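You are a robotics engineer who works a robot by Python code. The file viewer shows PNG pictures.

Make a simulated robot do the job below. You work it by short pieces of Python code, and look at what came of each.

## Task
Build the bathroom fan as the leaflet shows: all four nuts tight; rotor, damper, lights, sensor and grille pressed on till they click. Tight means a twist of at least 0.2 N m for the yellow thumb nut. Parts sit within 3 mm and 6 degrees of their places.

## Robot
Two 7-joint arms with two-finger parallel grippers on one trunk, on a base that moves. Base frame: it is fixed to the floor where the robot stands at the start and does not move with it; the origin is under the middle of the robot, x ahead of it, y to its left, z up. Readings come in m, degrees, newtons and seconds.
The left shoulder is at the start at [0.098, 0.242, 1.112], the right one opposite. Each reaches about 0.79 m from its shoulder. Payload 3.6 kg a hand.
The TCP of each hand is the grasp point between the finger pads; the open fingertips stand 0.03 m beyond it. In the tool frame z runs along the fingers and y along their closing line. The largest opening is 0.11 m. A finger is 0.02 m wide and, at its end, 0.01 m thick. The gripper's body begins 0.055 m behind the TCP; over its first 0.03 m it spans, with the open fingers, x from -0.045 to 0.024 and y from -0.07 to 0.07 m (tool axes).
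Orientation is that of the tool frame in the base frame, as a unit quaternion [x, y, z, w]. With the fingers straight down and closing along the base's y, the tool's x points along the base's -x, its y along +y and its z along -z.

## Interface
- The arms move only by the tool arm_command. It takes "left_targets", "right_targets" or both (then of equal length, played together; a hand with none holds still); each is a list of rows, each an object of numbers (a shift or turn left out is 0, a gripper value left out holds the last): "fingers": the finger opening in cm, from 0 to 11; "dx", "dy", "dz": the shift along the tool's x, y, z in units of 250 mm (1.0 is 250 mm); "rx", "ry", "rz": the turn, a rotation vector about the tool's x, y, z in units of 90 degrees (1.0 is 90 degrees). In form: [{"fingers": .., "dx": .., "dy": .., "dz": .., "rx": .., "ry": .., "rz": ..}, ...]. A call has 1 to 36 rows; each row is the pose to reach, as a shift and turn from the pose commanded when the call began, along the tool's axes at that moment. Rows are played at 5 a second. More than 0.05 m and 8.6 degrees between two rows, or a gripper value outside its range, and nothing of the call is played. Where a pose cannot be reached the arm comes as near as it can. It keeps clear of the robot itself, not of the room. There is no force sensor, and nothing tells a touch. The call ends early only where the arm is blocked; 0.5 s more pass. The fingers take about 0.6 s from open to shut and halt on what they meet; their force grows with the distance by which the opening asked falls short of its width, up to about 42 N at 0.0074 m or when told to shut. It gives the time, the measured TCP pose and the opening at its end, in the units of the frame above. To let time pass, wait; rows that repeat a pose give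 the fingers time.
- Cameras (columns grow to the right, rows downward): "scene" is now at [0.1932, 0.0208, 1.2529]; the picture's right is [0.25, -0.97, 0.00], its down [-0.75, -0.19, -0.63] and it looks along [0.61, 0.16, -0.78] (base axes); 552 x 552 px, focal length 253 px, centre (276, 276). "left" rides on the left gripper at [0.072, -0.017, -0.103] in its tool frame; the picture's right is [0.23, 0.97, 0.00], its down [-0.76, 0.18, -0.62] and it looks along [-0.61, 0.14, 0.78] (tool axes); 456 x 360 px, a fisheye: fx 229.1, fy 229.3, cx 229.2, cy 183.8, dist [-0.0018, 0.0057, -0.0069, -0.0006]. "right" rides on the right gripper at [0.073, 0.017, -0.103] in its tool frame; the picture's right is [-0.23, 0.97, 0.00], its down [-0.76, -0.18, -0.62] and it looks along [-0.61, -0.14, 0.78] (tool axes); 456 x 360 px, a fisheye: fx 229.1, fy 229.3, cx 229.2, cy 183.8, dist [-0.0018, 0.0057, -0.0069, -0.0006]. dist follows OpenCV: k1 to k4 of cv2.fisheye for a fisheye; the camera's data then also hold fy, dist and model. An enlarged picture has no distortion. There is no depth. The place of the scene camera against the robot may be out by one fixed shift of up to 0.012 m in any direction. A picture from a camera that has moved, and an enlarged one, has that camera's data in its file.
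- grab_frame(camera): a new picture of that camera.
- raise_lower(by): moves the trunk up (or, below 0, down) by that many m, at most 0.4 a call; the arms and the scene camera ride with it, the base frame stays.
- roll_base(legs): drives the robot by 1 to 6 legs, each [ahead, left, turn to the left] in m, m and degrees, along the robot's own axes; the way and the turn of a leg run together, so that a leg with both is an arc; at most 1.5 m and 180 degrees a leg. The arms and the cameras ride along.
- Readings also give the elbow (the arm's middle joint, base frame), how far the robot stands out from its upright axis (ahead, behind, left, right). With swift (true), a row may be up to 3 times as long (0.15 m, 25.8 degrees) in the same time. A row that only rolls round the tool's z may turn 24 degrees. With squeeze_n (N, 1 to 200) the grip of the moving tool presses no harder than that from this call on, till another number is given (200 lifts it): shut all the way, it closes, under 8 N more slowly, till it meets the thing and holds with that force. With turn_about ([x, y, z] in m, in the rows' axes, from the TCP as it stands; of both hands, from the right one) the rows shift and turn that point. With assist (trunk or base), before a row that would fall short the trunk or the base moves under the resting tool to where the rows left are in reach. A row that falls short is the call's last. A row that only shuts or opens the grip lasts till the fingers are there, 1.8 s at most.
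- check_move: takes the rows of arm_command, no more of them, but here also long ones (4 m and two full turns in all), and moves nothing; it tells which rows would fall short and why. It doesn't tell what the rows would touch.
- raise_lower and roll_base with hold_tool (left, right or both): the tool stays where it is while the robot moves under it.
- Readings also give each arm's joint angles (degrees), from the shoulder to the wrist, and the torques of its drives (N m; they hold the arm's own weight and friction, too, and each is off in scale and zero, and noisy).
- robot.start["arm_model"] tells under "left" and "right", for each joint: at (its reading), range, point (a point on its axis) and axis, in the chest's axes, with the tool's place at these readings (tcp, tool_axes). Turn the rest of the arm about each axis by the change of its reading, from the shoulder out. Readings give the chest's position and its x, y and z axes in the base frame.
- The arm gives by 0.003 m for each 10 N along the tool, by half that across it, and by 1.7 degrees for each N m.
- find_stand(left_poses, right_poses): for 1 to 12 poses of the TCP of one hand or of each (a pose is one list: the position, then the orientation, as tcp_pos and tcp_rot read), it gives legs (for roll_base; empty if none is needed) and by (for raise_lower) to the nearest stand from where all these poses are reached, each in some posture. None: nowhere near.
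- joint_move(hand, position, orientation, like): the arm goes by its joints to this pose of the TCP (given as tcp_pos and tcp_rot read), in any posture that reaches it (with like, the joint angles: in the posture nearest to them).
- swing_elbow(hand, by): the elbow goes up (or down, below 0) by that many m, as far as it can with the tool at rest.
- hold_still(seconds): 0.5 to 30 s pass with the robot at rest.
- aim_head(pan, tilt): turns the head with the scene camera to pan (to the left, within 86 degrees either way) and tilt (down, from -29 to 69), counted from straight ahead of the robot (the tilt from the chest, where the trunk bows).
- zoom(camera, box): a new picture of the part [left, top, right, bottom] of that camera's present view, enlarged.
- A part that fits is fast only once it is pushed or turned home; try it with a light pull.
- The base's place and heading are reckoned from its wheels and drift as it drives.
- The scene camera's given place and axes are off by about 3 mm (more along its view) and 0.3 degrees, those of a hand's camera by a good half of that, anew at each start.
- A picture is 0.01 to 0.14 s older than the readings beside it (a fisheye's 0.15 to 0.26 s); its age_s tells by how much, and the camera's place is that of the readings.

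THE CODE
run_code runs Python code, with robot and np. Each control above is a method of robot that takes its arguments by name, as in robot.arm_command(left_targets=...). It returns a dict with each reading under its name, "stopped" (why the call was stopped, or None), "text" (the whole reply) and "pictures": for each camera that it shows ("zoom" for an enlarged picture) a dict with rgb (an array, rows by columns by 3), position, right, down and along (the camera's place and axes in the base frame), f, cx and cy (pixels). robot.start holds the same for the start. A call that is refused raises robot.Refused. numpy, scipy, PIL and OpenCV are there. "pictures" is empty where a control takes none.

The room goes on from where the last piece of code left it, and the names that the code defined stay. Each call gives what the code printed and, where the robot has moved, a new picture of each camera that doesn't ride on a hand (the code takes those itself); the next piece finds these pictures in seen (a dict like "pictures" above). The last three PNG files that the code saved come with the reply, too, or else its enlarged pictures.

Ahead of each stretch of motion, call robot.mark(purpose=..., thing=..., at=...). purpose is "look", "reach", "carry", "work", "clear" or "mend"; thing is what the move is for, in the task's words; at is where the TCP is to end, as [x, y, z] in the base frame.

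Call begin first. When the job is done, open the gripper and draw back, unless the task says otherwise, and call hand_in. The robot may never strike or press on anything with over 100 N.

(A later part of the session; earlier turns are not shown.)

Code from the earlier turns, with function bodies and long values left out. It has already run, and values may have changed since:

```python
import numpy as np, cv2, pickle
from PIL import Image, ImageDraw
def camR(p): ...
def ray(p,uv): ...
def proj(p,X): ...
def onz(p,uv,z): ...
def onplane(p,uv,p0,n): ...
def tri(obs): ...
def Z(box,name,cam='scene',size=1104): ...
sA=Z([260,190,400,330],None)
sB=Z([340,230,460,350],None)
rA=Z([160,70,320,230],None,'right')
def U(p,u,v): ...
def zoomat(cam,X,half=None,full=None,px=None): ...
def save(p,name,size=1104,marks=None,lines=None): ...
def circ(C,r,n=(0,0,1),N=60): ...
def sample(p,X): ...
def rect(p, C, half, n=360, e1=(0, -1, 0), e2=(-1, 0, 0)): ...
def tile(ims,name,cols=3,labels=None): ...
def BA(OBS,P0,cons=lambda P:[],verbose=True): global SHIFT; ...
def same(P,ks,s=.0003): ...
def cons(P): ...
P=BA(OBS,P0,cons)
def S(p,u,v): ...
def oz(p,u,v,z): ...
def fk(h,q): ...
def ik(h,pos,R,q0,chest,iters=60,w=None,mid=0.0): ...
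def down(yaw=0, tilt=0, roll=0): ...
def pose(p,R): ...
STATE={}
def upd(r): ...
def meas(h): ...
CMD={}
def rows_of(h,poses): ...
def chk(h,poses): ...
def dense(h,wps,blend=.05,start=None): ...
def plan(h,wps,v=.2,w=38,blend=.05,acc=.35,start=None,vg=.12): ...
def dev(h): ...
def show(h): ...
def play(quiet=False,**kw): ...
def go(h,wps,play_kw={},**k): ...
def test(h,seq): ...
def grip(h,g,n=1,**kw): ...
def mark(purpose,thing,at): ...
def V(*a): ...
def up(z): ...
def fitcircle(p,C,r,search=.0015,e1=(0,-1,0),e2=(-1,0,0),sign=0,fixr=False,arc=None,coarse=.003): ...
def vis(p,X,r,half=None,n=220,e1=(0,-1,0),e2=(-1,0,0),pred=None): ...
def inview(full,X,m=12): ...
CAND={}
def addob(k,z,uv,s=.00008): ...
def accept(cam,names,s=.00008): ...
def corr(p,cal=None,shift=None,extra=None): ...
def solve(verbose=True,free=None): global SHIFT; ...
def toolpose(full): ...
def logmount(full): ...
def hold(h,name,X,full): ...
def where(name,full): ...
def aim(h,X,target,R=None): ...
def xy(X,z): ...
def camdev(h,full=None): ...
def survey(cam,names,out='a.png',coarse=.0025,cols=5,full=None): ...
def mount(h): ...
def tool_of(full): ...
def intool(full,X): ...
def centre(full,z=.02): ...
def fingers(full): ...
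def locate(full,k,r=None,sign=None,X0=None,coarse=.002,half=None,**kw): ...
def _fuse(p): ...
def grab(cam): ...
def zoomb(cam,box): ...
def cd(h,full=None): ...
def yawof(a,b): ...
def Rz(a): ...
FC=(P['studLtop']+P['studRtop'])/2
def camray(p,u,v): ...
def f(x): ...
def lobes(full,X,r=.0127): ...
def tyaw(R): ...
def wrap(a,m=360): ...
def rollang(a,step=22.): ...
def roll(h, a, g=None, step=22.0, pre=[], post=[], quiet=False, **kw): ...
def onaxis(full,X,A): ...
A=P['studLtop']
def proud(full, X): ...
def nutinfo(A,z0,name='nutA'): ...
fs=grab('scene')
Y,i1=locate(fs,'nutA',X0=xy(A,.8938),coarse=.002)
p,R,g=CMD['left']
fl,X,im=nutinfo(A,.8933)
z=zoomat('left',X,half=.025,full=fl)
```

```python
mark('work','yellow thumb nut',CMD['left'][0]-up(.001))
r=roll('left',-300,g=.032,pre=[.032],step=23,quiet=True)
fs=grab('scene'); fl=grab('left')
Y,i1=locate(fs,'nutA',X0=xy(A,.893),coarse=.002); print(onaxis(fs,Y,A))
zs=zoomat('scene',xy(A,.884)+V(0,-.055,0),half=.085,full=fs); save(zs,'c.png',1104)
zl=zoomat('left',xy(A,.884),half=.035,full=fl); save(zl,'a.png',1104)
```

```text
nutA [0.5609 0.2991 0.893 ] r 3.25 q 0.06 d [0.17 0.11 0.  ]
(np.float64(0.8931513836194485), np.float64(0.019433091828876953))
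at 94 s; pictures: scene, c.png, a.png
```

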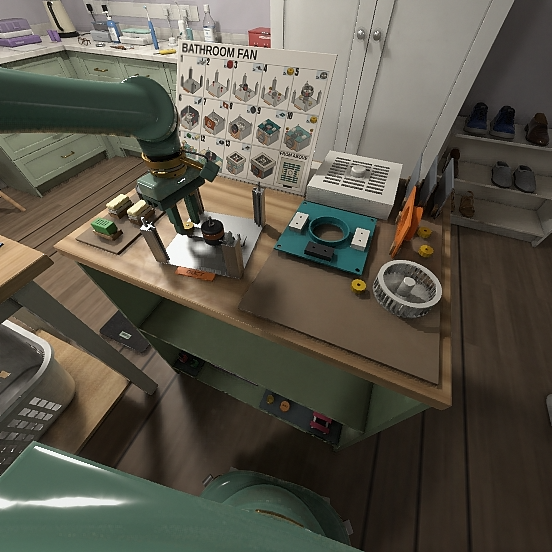

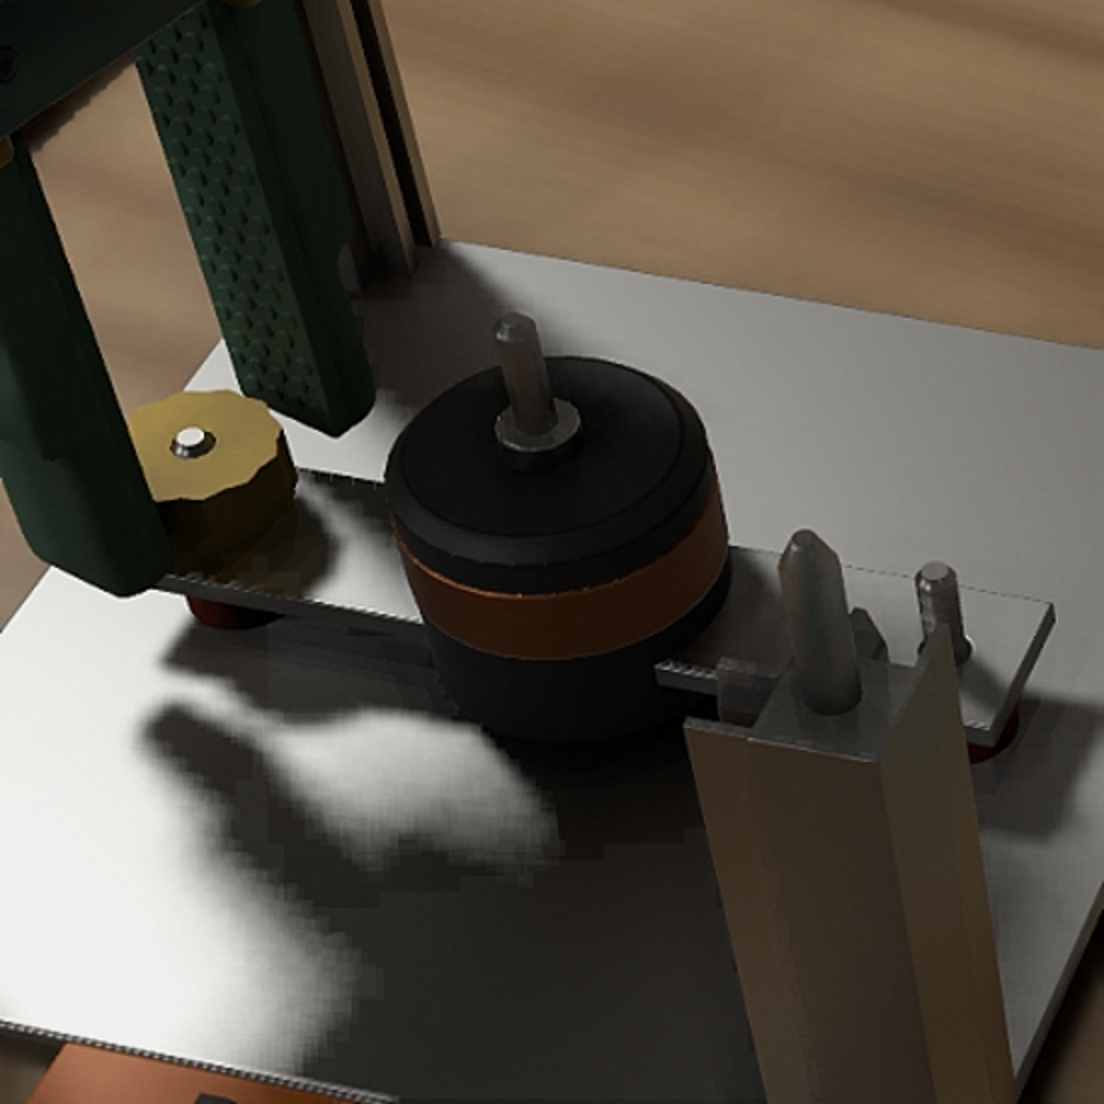

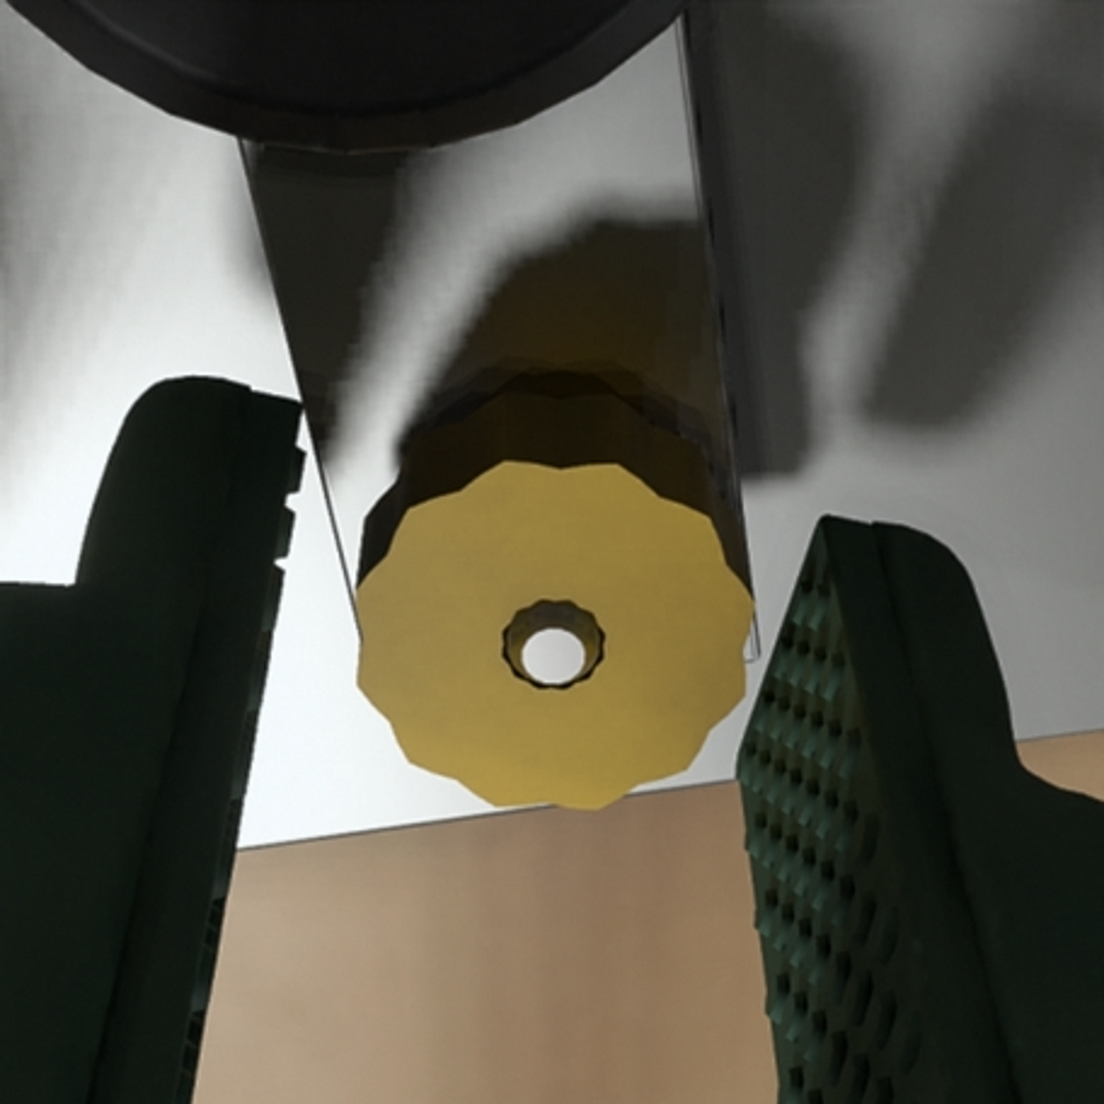

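```python
for z_ in (.878,.879,.880,.881):
    print(z_,'hand front',oz(zl,682,20,z_),oz(zl,755,660,z_),'back',oz(zl,240,140,z_),'scene front',oz(zs,165,578,z_),oz(zs,418,607,z_),oz(zs,990,733,z_),'back',oz(zs,1054,604,z_))
p,R,g=CMD['left']
play(left=[(p-up(.0008),R,0)],squeeze_n=12)
r=roll('left',150,step=19)
fl,X,im=nutinfo(A,.8927)
z=zoomat('left',X,half=.025,full=fl); save(z,'a.png',500,marks=[X])
```

```text
0.878 hand front [0.5502 0.2652 0.878 ] [0.5467 0.3098 0.878 ] back [0.5777 0.2701 0.878 ] scene front [0.5475 0.3013 0.878 ] [0.5507 0.2622 0.878 ] [0.546  0.1717 0.878 ] back [0.5742 0.1713 0.878 ]
0.879 hand front [0.5502 0.2649 0.879 ] [0.5467 0.3092 0.879 ] back [0.5775 0.2698 0.879 ] scene front [0.5465 0.3005 0.879 ] [0.5498 0.2615 0.879 ] [0.545  0.1713 0.879 ] back [0.5732 0.1709 0.879 ]
0.88 hand front [0.5503 0.2646 0.88  ] [0.5468 0.3086 0.88  ] back [0.5774 0.2695 0.88  ] scene front [0.5455 0.2997 0.88  ] [0.5488 0.2608 0.88  ] [0.544  0.1709 0.88  ] back [0.5722 0.1705 0.88  ]
0.881 hand front [0.5503 0.2644 0.881 ] [0.5469 0.308  0.881 ] back [0.5772 0.2691 0.881 ] scene front [0.5446 0.2989 0.881 ] [0.5478 0.2602 0.881 ] [0.5431 0.1704 0.881 ] back [0.5711 0.17   0.881 ]
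left t 94.5 tcp [0.5604 0.3012 0.9141] dev mm [-1.5  2.6  0.8] deg [-0.07  0.09  0.14] gap 0.0254 
    q [122.8, 46.3, -121.0, 90.0, 130.3, -88.5, 136.4] tq [15.67, -2.75, 7.59, -3.38, 0.02, 0.61, -0.05]
left t 96.7 tcp [0.5599 0.2988 0.915 ] dev mm [-2.   0.2  1.7] deg [-0.11  0.23 -0.43] gap 0.0254 
    q [105.4, 50.0, -95.1, 90.0, 125.2, -105.4, -5.0] tq [16.1, 0.89, 8.18, -2.4, -0.51, -0.09, -0.11]
  fused tcp [0.5612 0.2991 0.9147] dev [-0.75  0.53  1.34] [-0.07  0.16 -0.41]
   nutA [0.5606 0.2989 0.8927] r 3.33 q 0.04 d [-0.07 -0.05  0.  ]
   studLtop [0.5612 0.2999 0.8927] r 2.00 q 0.08 d [0.55 1.05 0.  ]
in tool [-0.0001 -0.0005  0.022 ] phase 3.2 yaw -78.2 rel 6.4 over tip 1.23
at 97 s; pictures: scene, a.png
```

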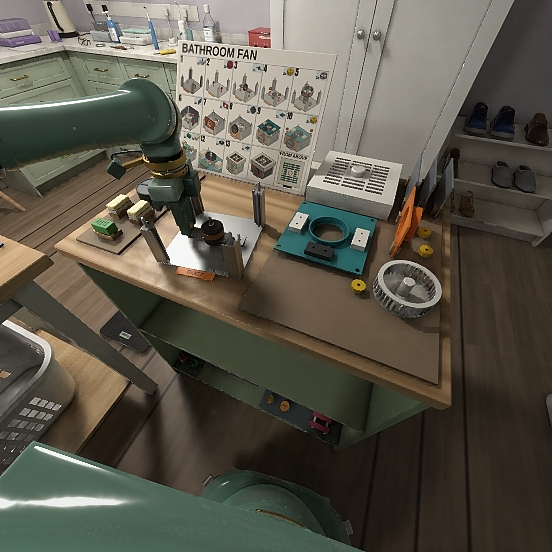

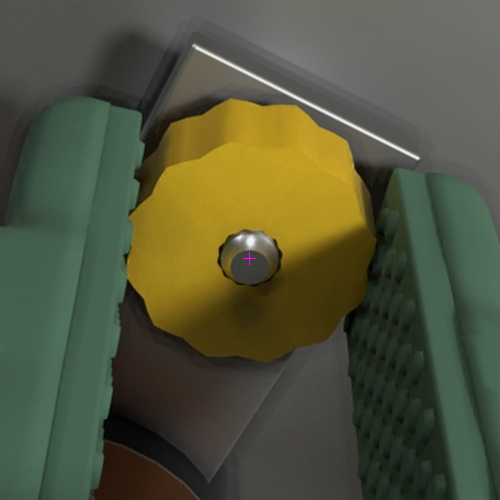

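```python
C=xy(FC,.878)
im1=rect(zs,C,.085,800); im2=rect(zl,xy(A,.878),.0425,400); im3=rect(zs,xy(A,.878),.0425,400)
Image.fromarray(np.vstack([im1[200:600],np.hstack([im2,im3])])).save('a.png')
print(zl['position'],zl['along'],fl['view'],zl['view'])
```

```text
[0.5561 0.2246 1.0203] [ 0.0481  0.6208 -0.7825] ('left', 45) ('left', 43)
at 97 s; pictures: a.png
```

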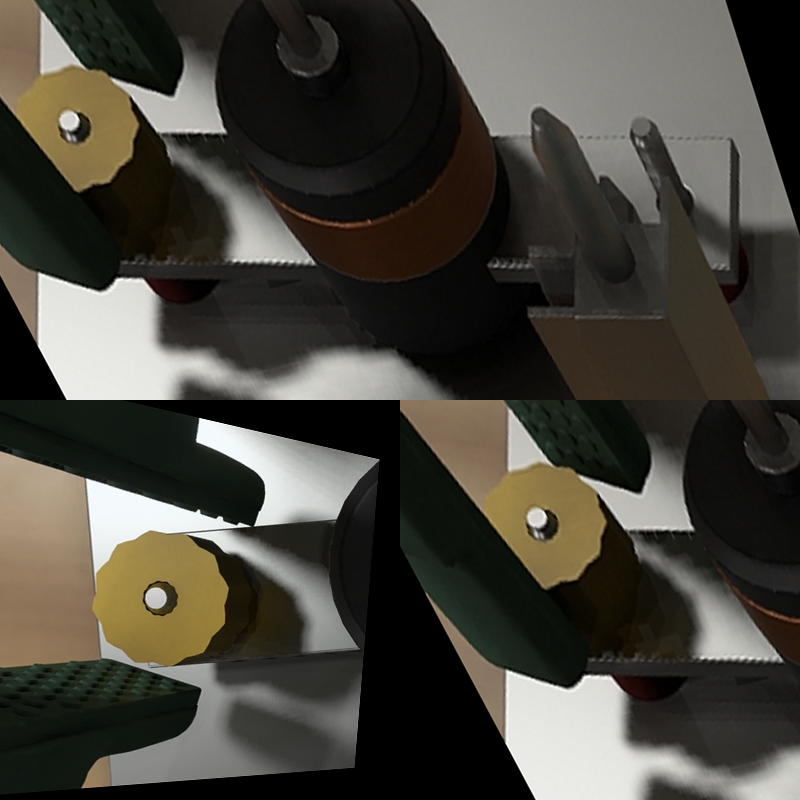

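```python
r=roll('left',150,step=19)
fl=grab('left'); cd('left',fl)
X,i2=locate(fl,'nutA',X0=xy(A,.8923),coarse=.002); ph=lobes(fl,X)[0]; y=tyaw(tool_of(fl)[1]); print(intool(fl,X),ph,y,wrap(ph+15-y-90,30))
z=zoomat('left',X,half=.025,full=fl); save(z,'a.png',500,marks=[X])
```

```text
left t 99.1 tcp [0.5606 0.3001 0.9152] dev mm [-1.3  1.5  1.9] deg [ 0.05  0.1  -0.1 ] gap 0.0253 
    q [88.8, 48.5, -70.5, 89.9, 123.4, -122.9, -146.2] tq [15.87, 2.12, 7.2, -0.54, -0.25, 0.13, -0.05]
  fused tcp [0.5615 0.2994 0.9153] dev [-0.39  0.88  1.94] [ 0.04  0.14 -0.03]
   nutA [0.5615 0.3001 0.8923] r 3.33 q 0.08 d [0.8  1.11 0.  ]
[-0.0004 -0.0004  0.023 ] 10.685334501556175 132.17498763374306 13.510346867813126
at 99 s; pictures: scene, a.png
```

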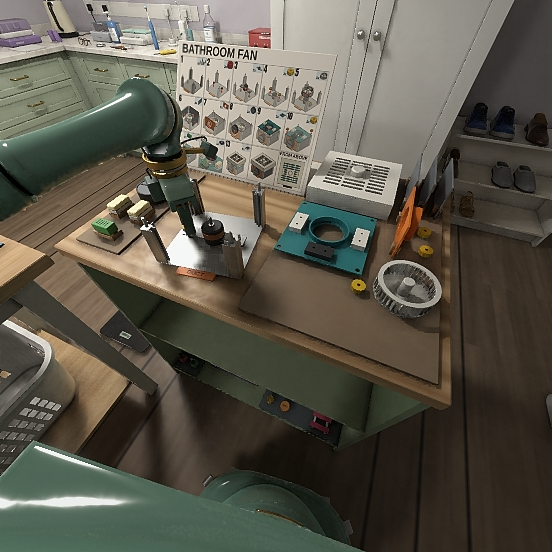

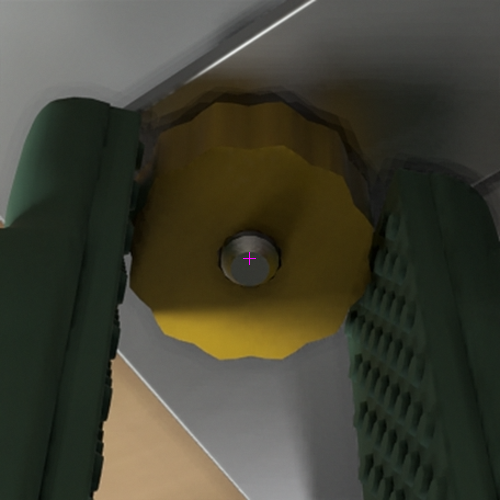

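```python
mark('work','yellow thumb nut',CMD['left'][0]-up(.001))
r=roll('left',-300,g=.032,pre=[.032],post=[.032],step=23)
fs=grab('scene'); fl=grab('left')
Y,i1=locate(fs,'nutA',X0=xy(A,.8923),coarse=.002); print(onaxis(fs,Y,A))
X,i2=locate(fl,'nutA',X0=xy(A,.8923),coarse=.002); ph=lobes(fl,X)[0]; y=tyaw(tool_of(fl)[1]); print(intool(fl,X),ph,y,wrap(ph+15-y-90,30),lobes(fs,Y))
zl=zoomat('left',xy(A,.884),half=.035,full=fl)
tile([rect(zl,xy(A,.878),.03,400),cv2.resize(i1,(400,400))],'a.png',2)
```

```text
left t 103.0 tcp [0.5606 0.3005 0.9149] dev mm [-1.3  1.9  1.6] deg [0.19 0.14 0.14] gap 0.0318 
    q [121.6, 46.2, -120.3, 89.7, 129.6, -88.5, 136.4] tq [15.71, -1.4, 7.18, -2.77, 0.0, 0.33, -0.08]
   nutA [0.561  0.2992 0.8923] r 3.30 q 0.04 d [0.3 0.3 0. ]
(np.float64(0.892622469052972), np.float64(0.04969668402366974))
   nutA [0.5614 0.3    0.8923] r 3.32 q 0.05 d [0.73 1.03 0.  ]
[ 0.0001 -0.0005  0.0223] 12.544670976221148 72.33661164115009 -14.791940664928944 (np.float64(10.324177912587471), np.float64(0.30554162780034194), np.float64(0.0126))
at 103 s; pictures: scene, a.png
```

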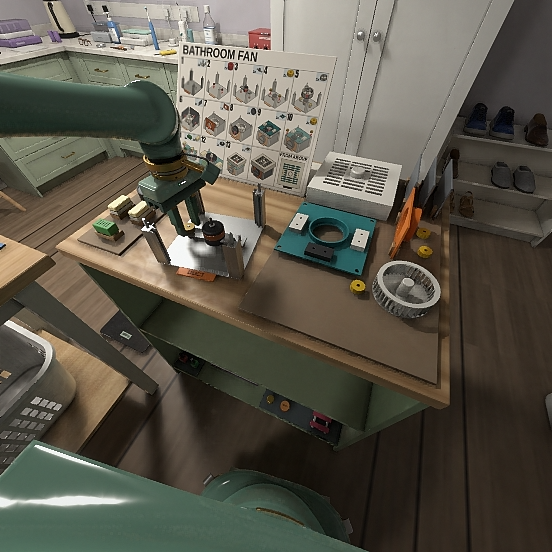

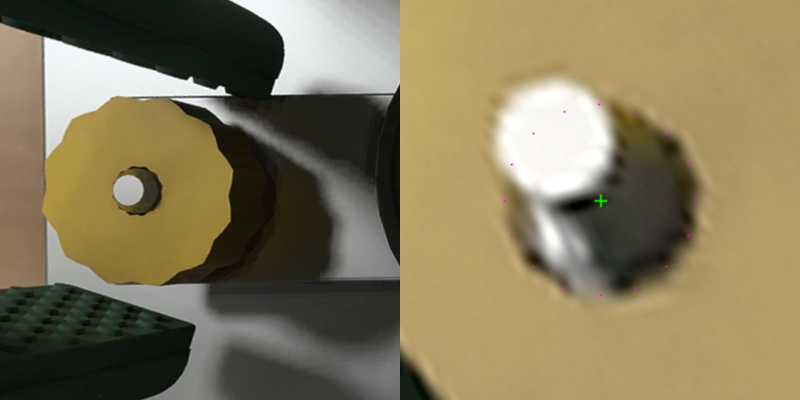

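```python
def rel(A,z0,h='left',name='nutA'):
    fl=grab(h); X,i2=locate(fl,name,X0=xy(A,z0),coarse=.002); ph=lobes(fl,X)[0]; y=tyaw(tool_of(fl)[1])
    print('   phase %.1f yaw %.1f rel %.1f'%(ph,y,wrap(ph+15-y-90,30)),'tq7',STATE[h+'_joint torques'][6],'yawdev %.2f'%wrap(y-tyaw(CMD[h][1])))
    return ph
p,R,g=CMD['left']
R=Rz(-17)@R
play(left=[(p-up(.0005),Rz(8.5)@R,.032),(p-up(.001),R,.031),(p-up(.001),R,0)],squeeze_n=40)
rel(A,.8925)
r=roll('left',12,step=8); rel(A,.8925)
```

```text
left t 104.3 tcp [0.5606 0.2997 0.9139] dev mm [-1.3  1.1  1.6] deg [ 0.05  0.15 -0.28] gap 0.024 
    q [119.3, 47.0, -116.8, 89.7, 128.7, -90.9, 120.3] tq [14.93, -1.54, 6.8, -2.11, 0.55, 0.31, -0.07]
   nutA [0.561  0.2988 0.8925] r 3.30 q 0.05 d [ 0.25 -0.1   0.  ]
   phase 11.0 yaw 54.9 rel 1.1 tq7 -0.07 yawdev -0.30
left t 105.2 tcp [0.5605 0.2995 0.9139] dev mm [-1.4  0.9  1.6] deg [0.06 0.15 0.85] gap 0.0239 
    q [117.9, 47.4, -114.7, 89.6, 128.2, -92.3, 110.2] tq [14.79, -1.96, 7.09, -2.89, -0.12, -0.04, -0.36]
   nutA [0.5609 0.2992 0.8925] r 3.29 q 0.04 d [0.17 0.26 0.  ]
   phase 3.1 yaw 44.0 rel 4.1 tq7 -0.36 yawdev 0.81
at 105 s; pictures: scene, 436_zoom.png, 439_zoom.png, 440_zoom.png
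```

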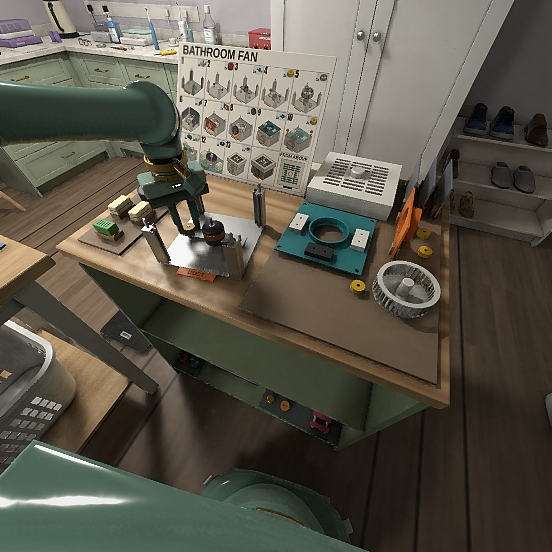

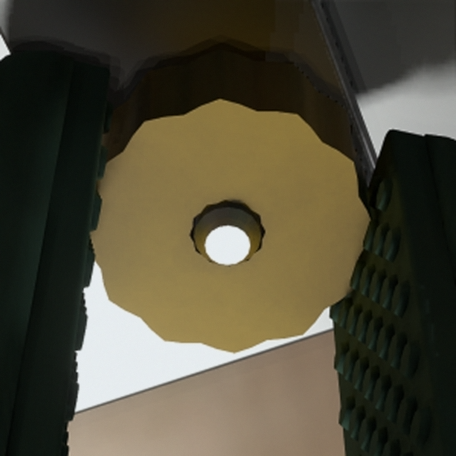

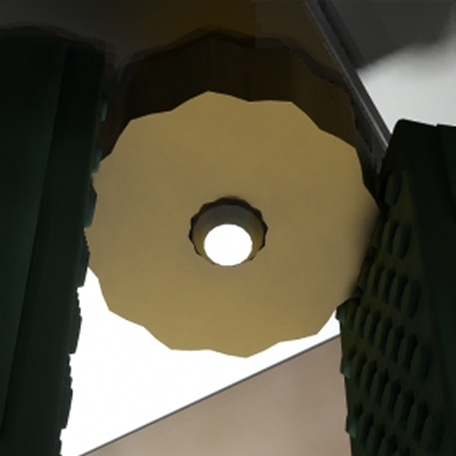

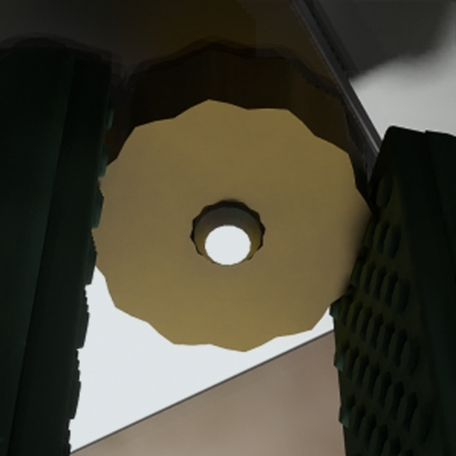

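```python
r=roll('left',8,step=8); rel(A,.8925)
fs=grab('scene'); survey('scene',['FL','studRtop'],'a.png',coarse=.001)
```

```text
left t 105.9 tcp [0.5604 0.2995 0.9139] dev mm [-1.5  0.9  1.6] deg [0.11 0.03 0.55] gap 0.0239 
    q [116.9, 47.9, -113.0, 89.9, 127.6, -93.3, 102.7] tq [13.72, -0.53, 6.43, -1.83, 0.08, -0.41, -0.5]
   nutA [0.5607 0.2991 0.8925] r 3.29 q 0.04 d [0.   0.15 0.  ]
   phase -2.6 yaw 35.7 rel 6.7 tq7 -0.5 yawdev 0.49
s FL r2.00 q0.06 [0.45 0.36]
s studRtop r2.00 q0.04 [0.06 0.22]
at 106 s; pictures: scene, a.png
```

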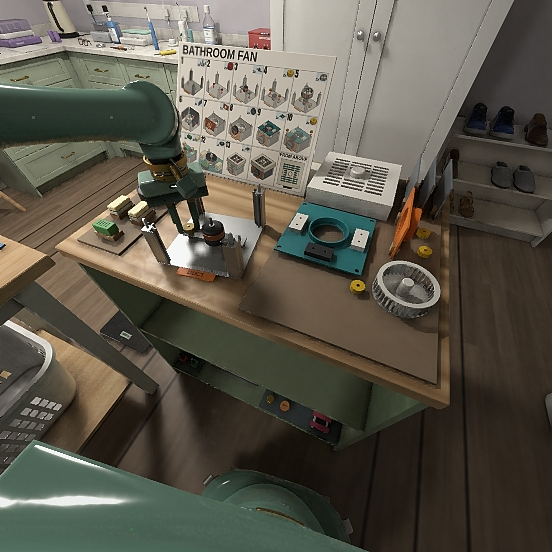

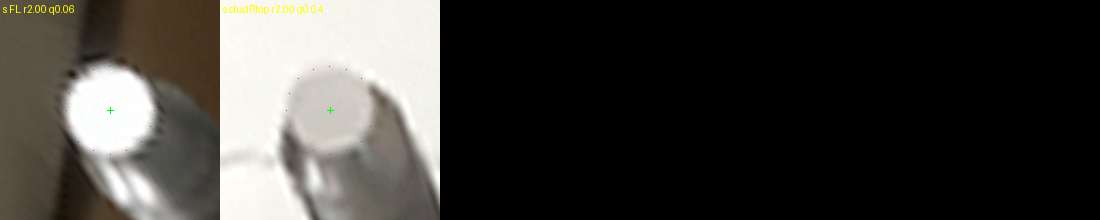

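```python
CAND.clear()
def S(p,u,v): 
    s=p['rgb'].shape[1]/1104; return corr(p),(u*s,v*s)
H=tri([S(sB,639,476),S(rA,346,638)])[0]; print('hub',H)
for z_ in (.900,.903,.906):
    a=fitcircle(sB,xy(H,z_),.054,.002,coarse=.004); b=fitcircle(rA,xy(H,z_),.054,.002,coarse=.004); print(z_,a,b)
print('cover corner',oz(sA,799,670,.8812),oz(rA,568,597,.8812),oz(sA,108,461,.8812),P['nutB'])
fs=grab('scene'); z=zoomat('scene',P['nutB'],half=.06,full=fs); save(z,'a.png',700,marks=[P['nutB']])
```

```text
hub [ 0.5054 -0.1479  0.9042]
0.9 (array([ 0.5079, -0.1492,  0.9   ]), np.float64(0.05225921606608897), 0.0625427635272885) (array([ 0.5075, -0.1488,  0.9   ]), np.float64(0.05242816261560964), 0.1135853467647864)
0.903 (array([ 0.5051, -0.1478,  0.903 ]), np.float64(0.051819461680446995), 0.04074561872246419) (array([ 0.5057, -0.1481,  0.903 ]), np.float64(0.05203310036134064), 0.09774952493426567)
0.906 (array([ 0.5023, -0.1462,  0.906 ]), np.float64(0.05146172623612743), 0.0565447043317166) (array([ 0.504 , -0.1474,  0.906 ]), np.float64(0.051638277455529756), 0.06857788856416715)
cover corner [ 0.5216 -0.0717  0.8812] [ 0.5203 -0.0717  0.8812] [0.5499 0.1056 0.8812] [ 0.4958 -0.0678  0.8815]
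at 106 s; pictures: a.png
```

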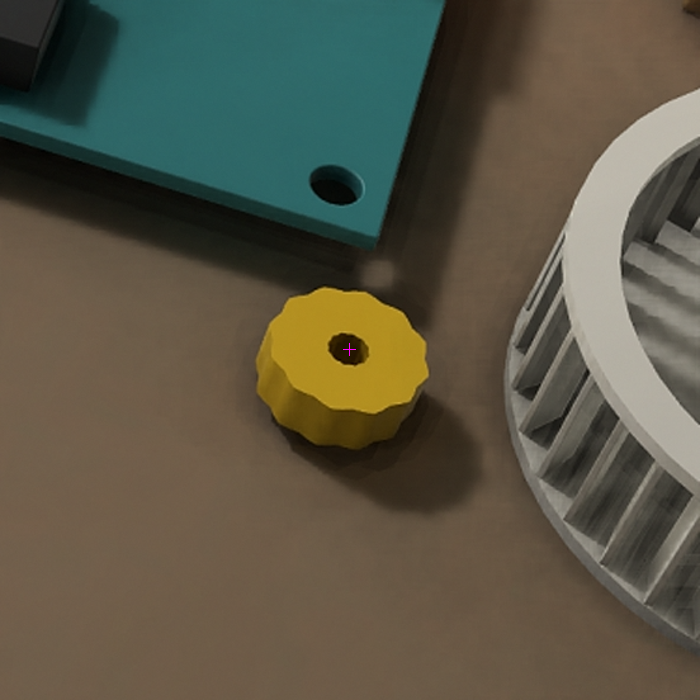

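```python
P['rotor']=V(.5055,-.148,.903)
N=P['nutB'][:2]; ph=lobes(fs,P['nutB'])[0]; print('phase',ph)
def fpts(yaw,g,t,w):
    Q=np.array([[x,s*y] for s in (1,-1) for x in np.linspace(-w,w,9) for y in np.linspace(g/2,g/2+t,5)]); return N+Q@Rz(yaw)[:2,:2].T
for yaw in range(-70,-9,5):
    a=np.linalg.norm(fpts(yaw,.032,.0155,.011)-P['rotor'][:2],axis=1).min()-.052
    Q=(fpts(yaw,.032,.0115,.01)-V(.521,-.0717))@Rz(-9.3)[:2,:2]; b=np.linalg.norm(np.minimum(Q,0),axis=1).min()
    print(yaw,round(a*1000,1),round(b*1000,1),round(wrap(ph+15-yaw-90,30),1))
```

```text
phase -9.095704375761246
-70 15.7 0.0 -14.1
-65 13.8 0.0 10.9
-60 11.3 0.0 5.9
-55 8.6 0.0 0.9
-50 6.0 0.0 -4.1
-45 3.7 1.3 -9.1
-40 1.5 2.8 -14.1
-35 -0.4 4.5 10.9
-30 -2.0 6.4 5.9
-25 -3.2 8.4 0.9
-20 -4.1 10.5 -4.1
-15 -4.5 12.8 -9.1
-10 -4.5 15.1 -14.1
at 106 s; pictures: 453_zoom.png
```

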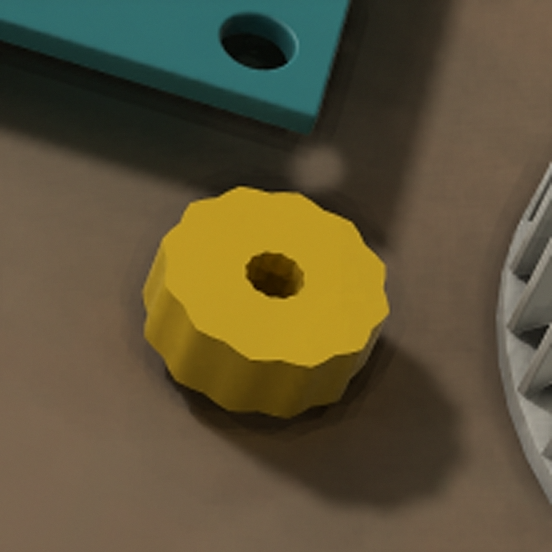

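```python
p,R,g=CMD['left']
mark('clear','yellow thumb nut',xy(p,1.0))
grip('left',.032,quiet=True)
R=Rz(-45-tyaw(R))@R
off=Rz(-45)@V(-.004,0,0)
T=xy(P['nutB']+off,.943)+V(.002,-.001,0)
mark('reach','yellow thumb nut',T)
go('left',[(xy(p,.96),),(xy(p,1.045),Rz(12)@down(0)),(xy(T,1.04),R),(T,)],blend=.06)
fl=grab('left'); cd('left',fl)
survey('left',['nutB','covFR','sockS2','sockS1'],'b.png')
z=zoomat('left',P['nutB']+up(.012),half=.05,full=fl)
pt,Rt=tool_of(fl); dz=P['nutB']+off+up(.022)-pt
save(z,'a.png',800,lines=[np.array(L)+dz+up(.008) for L in fingers(fl)])
```

```text
left t 110.6 tcp [ 0.4933 -0.0664  0.9445] dev mm [-1.7 -0.4  1.5] deg [-0.04 -0.11 -0.03] gap 0.032 
    q [110.7, -0.5, -96.7, 78.7, 131.3, -102.6, 65.2] tq [15.9, 1.08, 7.02, -2.68, 0.2, 0.16, -0.12]
  fused tcp [ 0.4939 -0.0658  0.945 ] dev [-1.1   0.18  2.  ] [-0.02 -0.12 -0.03]
l nutB r3.19 q0.05 [-1.24  0.28]
l covFR r4.23 q0.12 [-1.7   0.02]
l sockS2 r2.60 q0.03 [-1.91 -0.41]
l sockS1 r2.63 q0.04 [-2.03 -0.67]
at 111 s; pictures: scene, b.png, a.png
```

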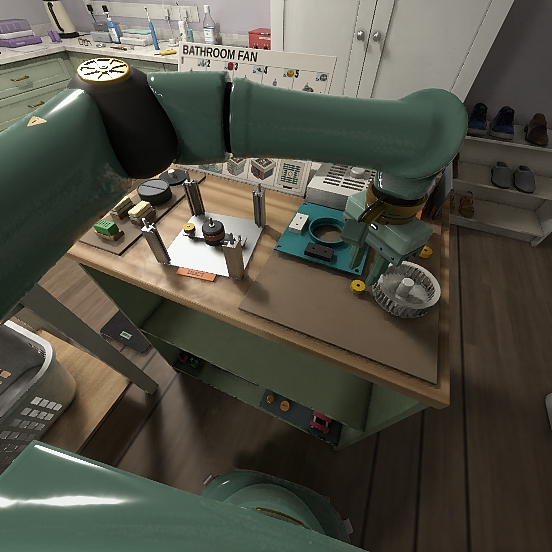

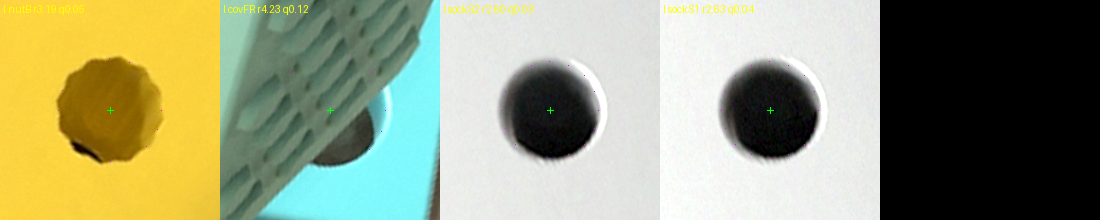

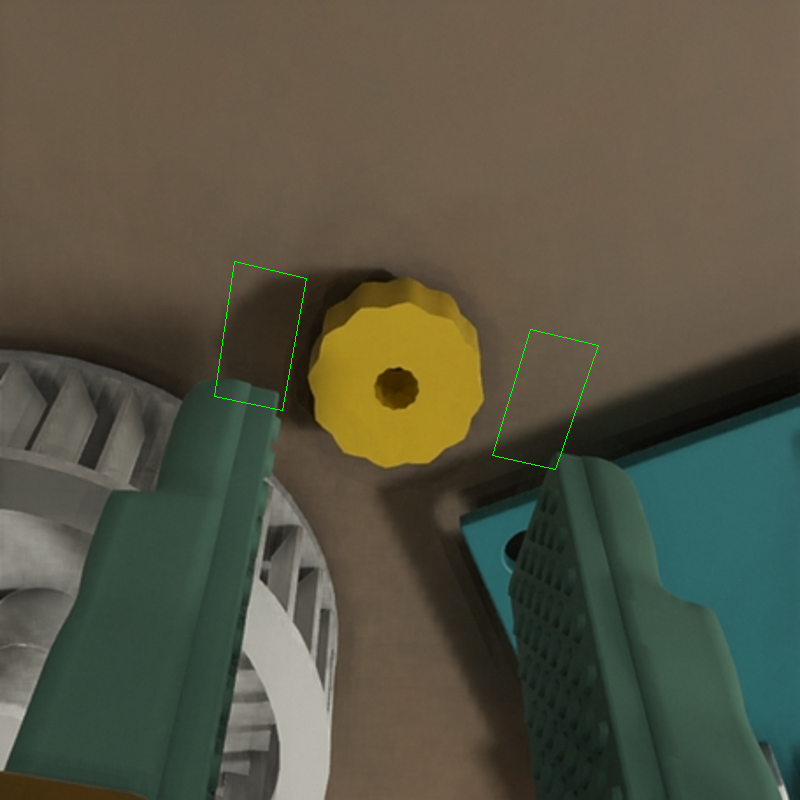

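```python
X=CAND['left','nutB'][3]; accept('left',['nutB','sockS1','sockS2']); CAND.clear()
T=CMD['left'][0]+(X+off+up(.0215)-centre(fl,0))
mark('reach','yellow thumb nut',T)
go('left',[(T+up(.02),),(T,)],v=.07,blend=.005)
grip('left',0,squeeze_n=30)
fl=grab('left'); cd('left',fl)
X,im=locate(fl,'nutB'); print(intool(fl,X)); hold('left','part',X,fl)
z=zoomat('left',X,half=.04,full=fl); save(z,'a.png',600,marks=[X])
```

```text
left t 111.8 tcp [ 0.4908 -0.0644  0.9026] dev mm [-2.3  0.3  1.6] deg [-0.04 -0.11 -0.03] gap 0.032 
    q [106.1, -0.4, -98.6, 79.4, 125.4, -98.9, 64.5] tq [16.31, 0.88, 7.2, -1.85, -0.04, 0.24, -0.01]
left t 112.4 tcp [ 0.4905 -0.0644  0.9026] dev mm [-2.6  0.3  1.6] deg [-0.04 -0.11 -0.03] gap 0.0247 
    q [106.0, -0.4, -98.6, 79.5, 125.4, -98.9, 64.5] tq [16.53, 0.45, 7.01, -1.83, 0.16, 0.22, -0.03]
  fused tcp [ 0.4916 -0.0647  0.9027] dev [-1.48  0.01  1.71] [ 0.04 -0.11 -0.04]
   nutB [ 0.4949 -0.0685  0.8815] r 3.19 q 0.06 d [-0.93 -0.69  0.  ]
[-0.005  -0.0004  0.0212]
at 112 s; pictures: scene, a.png
```

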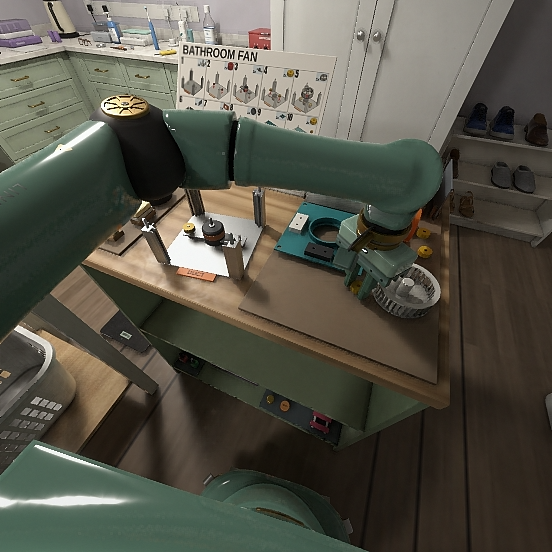

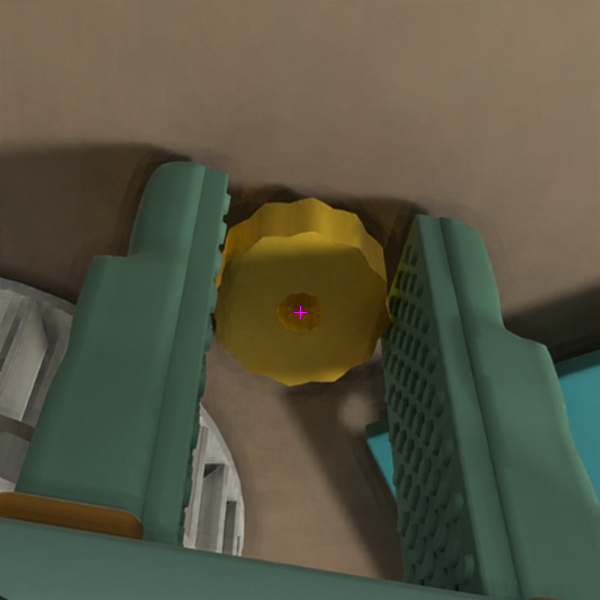

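```python
A=P['studRtop']
R=Rz(70-tyaw(CMD['left'][1]))@CMD['left'][1]
T=aim('left',X,xy(A,.936),R)
mark('carry','yellow thumb nut',T)
p=CMD['left'][0]
s=plan('left',[(xy(p,.945),),(V(.505,-.01,1.04),Rz(45)@CMD['left'][1]),(xy(T,1.04),Rz(-10)@R),(xy(T,.985),R),(T,)],blend=.05,w=41)
print(test('left',s)); r=play(left=s)
fl=grab('left'); cd('left',fl)
Xh=where('part',fl); print(Xh)
z=zoomat('left',Xh-up(.02),half=.035,full=fl)
save(z,'a.png',600,marks=[Xh,A])
Sx,i0=locate(fl,'studRtop')
fs=grab('scene')
Y,i1=locate(fs,'nutB',X0=Xh); SS,i2=locate(fs,'studRtop',coarse=.001)
Xt,e=tri([(corr(fl),proj(corr(fl),Xh)),(corr(fs),proj(corr(fs),Y))]); St,e2=tri([(corr(fl),proj(corr(fl),Sx)),(corr(fs),proj(corr(fs),SS))])
print('held',Xh,'tri',Xt,e,'stud',Sx,St,e2)
tile([i0,i1,i2],'b.png',3)
```

```text
every row is in reach
left t 116.6 tcp [0.5552 0.1798 0.9569] dev mm [-2.   0.2  1.4] deg [ 0.16 -0.03 -0.11] gap 0.0247 
    q [129.0, 30.0, -123.1, 91.0, 138.3, -85.7, 145.4] tq [16.45, -0.81, 6.68, -3.92, 0.03, 0.21, -0.06]
  fused tcp [0.5551 0.1794 0.9571] dev [-2.09 -0.19  1.55] [ 0.18 -0.04 -0.08]
[0.5573 0.184  0.9359]
   studRtop [0.5593 0.1821 0.8943] r 2.00 q 0.02 d [-0.57 -0.75  0.  ]
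   nutB [0.5584 0.1835 0.9359] r 3.04 q 0.05 d [ 1.12 -0.52  0.  ]
   studRtop [0.5599 0.183  0.8943] r 2.00 q 0.03 d [0.02 0.13 0.  ]
held [0.5573 0.184  0.9359] tri [0.5571 0.1831 0.937 ] [0.0001833504779952959, 0.00018335047799521682] stud [0.5593 0.1821 0.8943] [0.5593 0.1823 0.8947] [0.0003988196658110033, 0.000398819665810817]
at 117 s; pictures: scene, a.png, b.png
```

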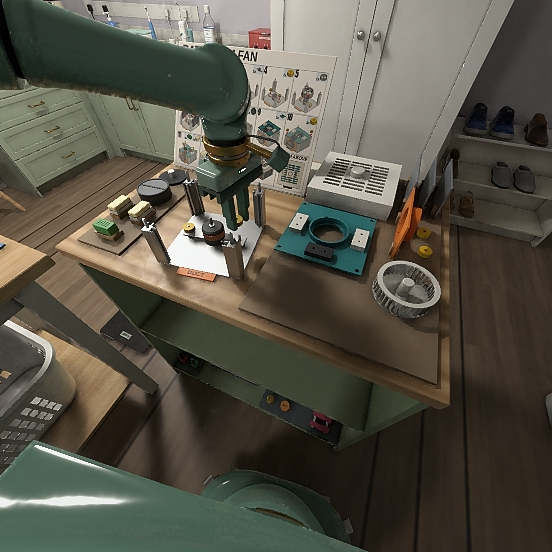

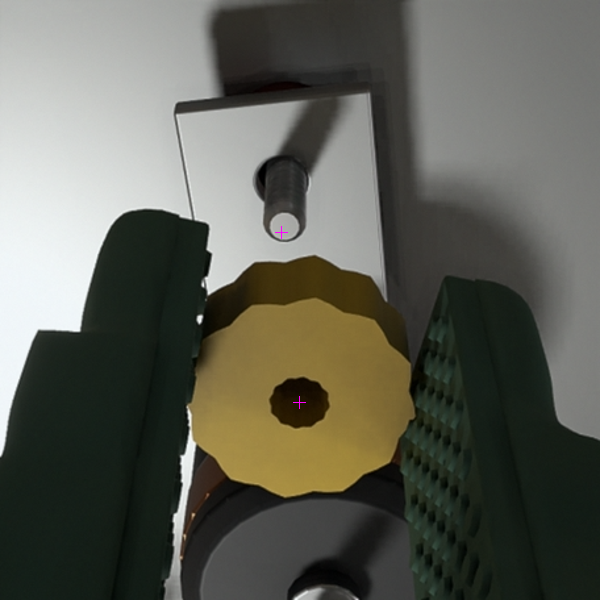

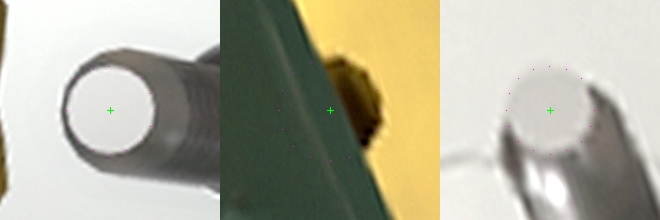

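```python
def screwpath(h,Xh,tgt,a,dz0,n):
    # held point Xh goes straight down from tgt+dz0 to tgt while the hand turns a degrees clockwise about it
    R0=CMD[h][1]; g=CMD[h][2]
    return [(aim(h,Xh,tgt+up(dz0*(1-t)),Rz(-a*t)@R0),Rz(-a*t)@R0,g) for t in np.linspace(0,1,n+1)[1:]]
tgt=xy(Xh+V(.0021,-.0012,0),.8943+.014-.0045)
T1=aim('left',Xh,tgt+up(.007))
s=plan('left',[(T1+up(.008),),(T1,)],v=.05,blend=.004)+screwpath('left',Xh,tgt,30,.007,5)
mark('carry','yellow thumb nut',s[-1][0])
play(left=s)
fl=grab('left'); d=cd('left',fl)
Xh=where('part',fl); print(Xh)
fs=grab('scene'); z=zoomat('scene',A,half=.03,full=fs); save(z,'c.png',500,marks=[Xh,A])
z=zoomat('left',Xh,half=.025,full=fl); save(z,'a.png',500,marks=[Xh,A])
```

```text
left t 118.8 tcp [0.5564 0.1799 0.9248] dev mm [-0.7  0.9  1.4] deg [ 0.11  0.04 -0.27] gap 0.0247 
    q [121.0, 31.9, -117.1, 90.9, 131.6, -87.4, 118.3] tq [16.39, -1.0, 7.62, -3.5, 0.03, 0.37, -0.05]
  fused tcp [0.5567 0.1803 0.9245] dev [-0.36  1.28  1.07] [ 0.14  0.02 -0.22]
[0.5609 0.1832 0.9033]
at 119 s; pictures: scene, c.png, a.png
```

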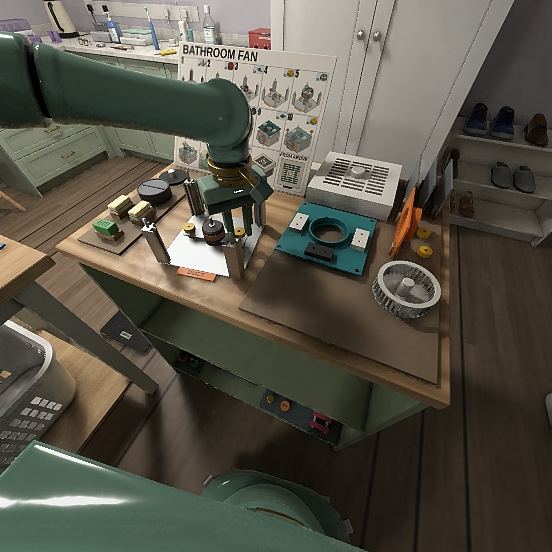

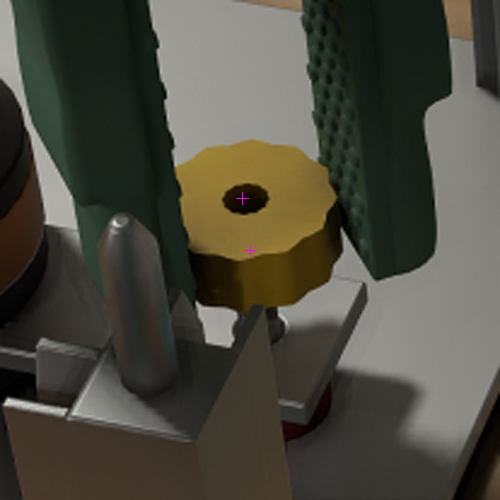

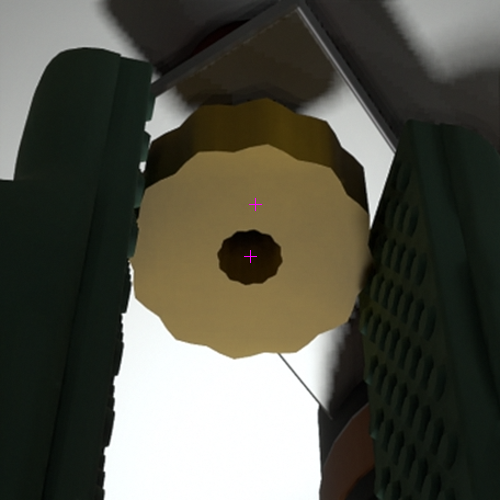

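```python
T=CMD['left'][0]-up(.0078)
mark('carry','yellow thumb nut',T)
go('left',[(T,)],v=.03)
fl=grab('left'); d=cd('left',fl)
Xh=where('part',fl); it=intool(fl,Xh); print(Xh,it)
p,R,g=CMD['left']
ph=lobes(fl,Xh)[0]; y=tyaw(tool_of(fl)[1]); a=wrap(ph+15-y-90,30)+30; print(ph,y,a)
T=p+R@V(it[0]+.0002,0,0)
mark('work','yellow thumb nut',T)
s=[(p,R,.032)]+plan('left',[(T,Rz(a)@R,.032)],start=(p,R,.032),w=40)
play(left=s)
fl=grab('left'); X,_=locate(fl,'nutB',X0=xy(A,.8963)); print(intool(fl,X))
fs=grab('scene'); Y,i1=locate(fs,'nutB',X0=xy(A,.8963)); print(onaxis(fs,Y,A))
z=zoomat('left',X,half=.025,full=fl); save(z,'a.png',500,marks=[X])
```

```text
left t 119.5 tcp [0.5562 0.18   0.9166] dev mm [-0.9  1.   1. ] deg [ 0.22  0.08 -0.01] gap 0.0247 
    q [120.2, 31.9, -117.3, 91.0, 130.6, -86.7, 118.3] tq [16.0, -1.41, 7.13, -3.4, 0.11, 0.55, -0.08]
  fused tcp [0.556  0.1799 0.9171] dev [-1.07  0.95  1.43] [ 0.23  0.07 -0.04]
[0.5601 0.1829 0.8959] [-0.005  -0.0004  0.0212]
-13.786310301229861 39.95641842553971 21.25727127323043
left t 121.4 tcp [0.5592 0.1836 0.9183] dev mm [-1.6  1.5  2.7] deg [-0.31  0.08  0.08] gap 0.0318 
    q [122.5, 30.9, -121.0, 89.9, 132.5, -83.5, 136.4] tq [17.01, -0.77, 6.55, -2.95, 0.07, 0.22, -0.06]
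   nutB [0.5599 0.1845 0.8963] r 3.30 q 0.05 d [-0.01  1.62  0.  ]
[-0.0013  0.0005  0.0222]
   nutB [0.5598 0.1829 0.8963] r 3.16 q 0.05 d [-0.15  0.03  0.  ]
(np.float64(0.89618992062648), np.float64(0.09531179135792285))
at 121 s; pictures: scene, a.png
```

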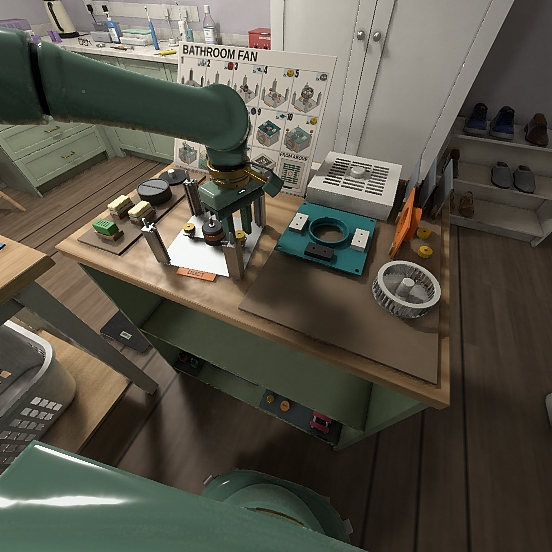

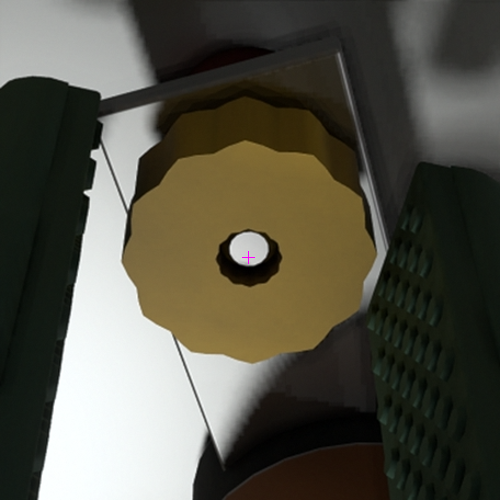

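```python
print(robot.check_move(left_targets=[dict(rz=float(t/90)) for t in rollang(330,21)])['text'])
p,R,g=CMD['left']
T=p+R@V(-.0009,.0007,.0017)
mark('work','yellow thumb nut',T-up(.003))
play(left=[(T,R,.032),(T,R,0)],squeeze_n=14,quiet=True)
for i in range(4):
    r=roll('left',330,step=21,quiet=True); d,a=dev('left'); print(i,'fwd',np.round(d,1),np.round(a,2),STATE['left_finger_gap'],STATE['left_joint torques'][6],STATE['left_joint angles'][6])
    r=roll('left',-330,g=.032,pre=[.032],step=21,quiet=True)
    fs=grab('scene'); zz=.8962-.00092*(i+1); Y,i1=locate(fs,'nutB',X0=xy(A,zz)); hgt=onaxis(fs,Y,A)[0]; print('   height',hgt,'expected',zz,'phase',lobes(fs,Y)[0])
    if i==3 or hgt>zz+.0006: break
    p,R,g=CMD['left']; play(left=[(p-up(.0009),R,0)],squeeze_n=14,quiet=True)
fl=grab('left'); X,_=locate(fl,'nutB',X0=xy(A,hgt)); print(intool(fl,X))
z=zoomat('left',X,half=.025,full=fl); save(z,'a.png',500,marks=[X])
```

```text
every row is in reach
0 fwd [-1.1  1.6 -0.6] [ 0.16  0.   -0.37] 0.0242 -0.13 -166.1
   nutB [0.5597 0.1832 0.8953] r 3.18 q 0.05 d [-0.25  0.36  0.  ]
   height 0.8952162015288693 expected 0.89528 phase -14.717646231549168
1 fwd [-0.8  0.7  2.3] [ 0.    0.   -0.61] 0.0245 -0.09 -167.0
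   nutB [0.5598 0.1831 0.8944] r 3.17 q 0.04 d [-0.14  0.28  0.  ]
   height 0.8943519393577657 expected 0.89436 phase -9.036282946334627
2 fwd [-1.2  1.6  2.7] [ 0.24  0.08 -0.28] 0.0244 -0.1 -166.1
   nutB [0.5597 0.1833 0.8934] r 3.20 q 0.05 d [-0.24  0.46  0.  ]
   height 0.8934168314100679 expected 0.89344 phase -1.5011234114134726
3 fwd [-0.8  1.1  1.5] [0.24 0.08 0.04] 0.0243 -0.1 -166.5
   nutB [0.5601 0.1836 0.8925] r 3.26 q 0.04 d [0.17 0.76 0.  ]
   height 0.8929364649211022 expected 0.89252 phase 4.778321893756575
   nutB [0.5605 0.1824 0.8929] r 3.23 q 0.04 d [ 0.63 -0.43  0.  ]
[ 0.0008 -0.0016  0.0183]
at 158 s; pictures: scene, a.png
```

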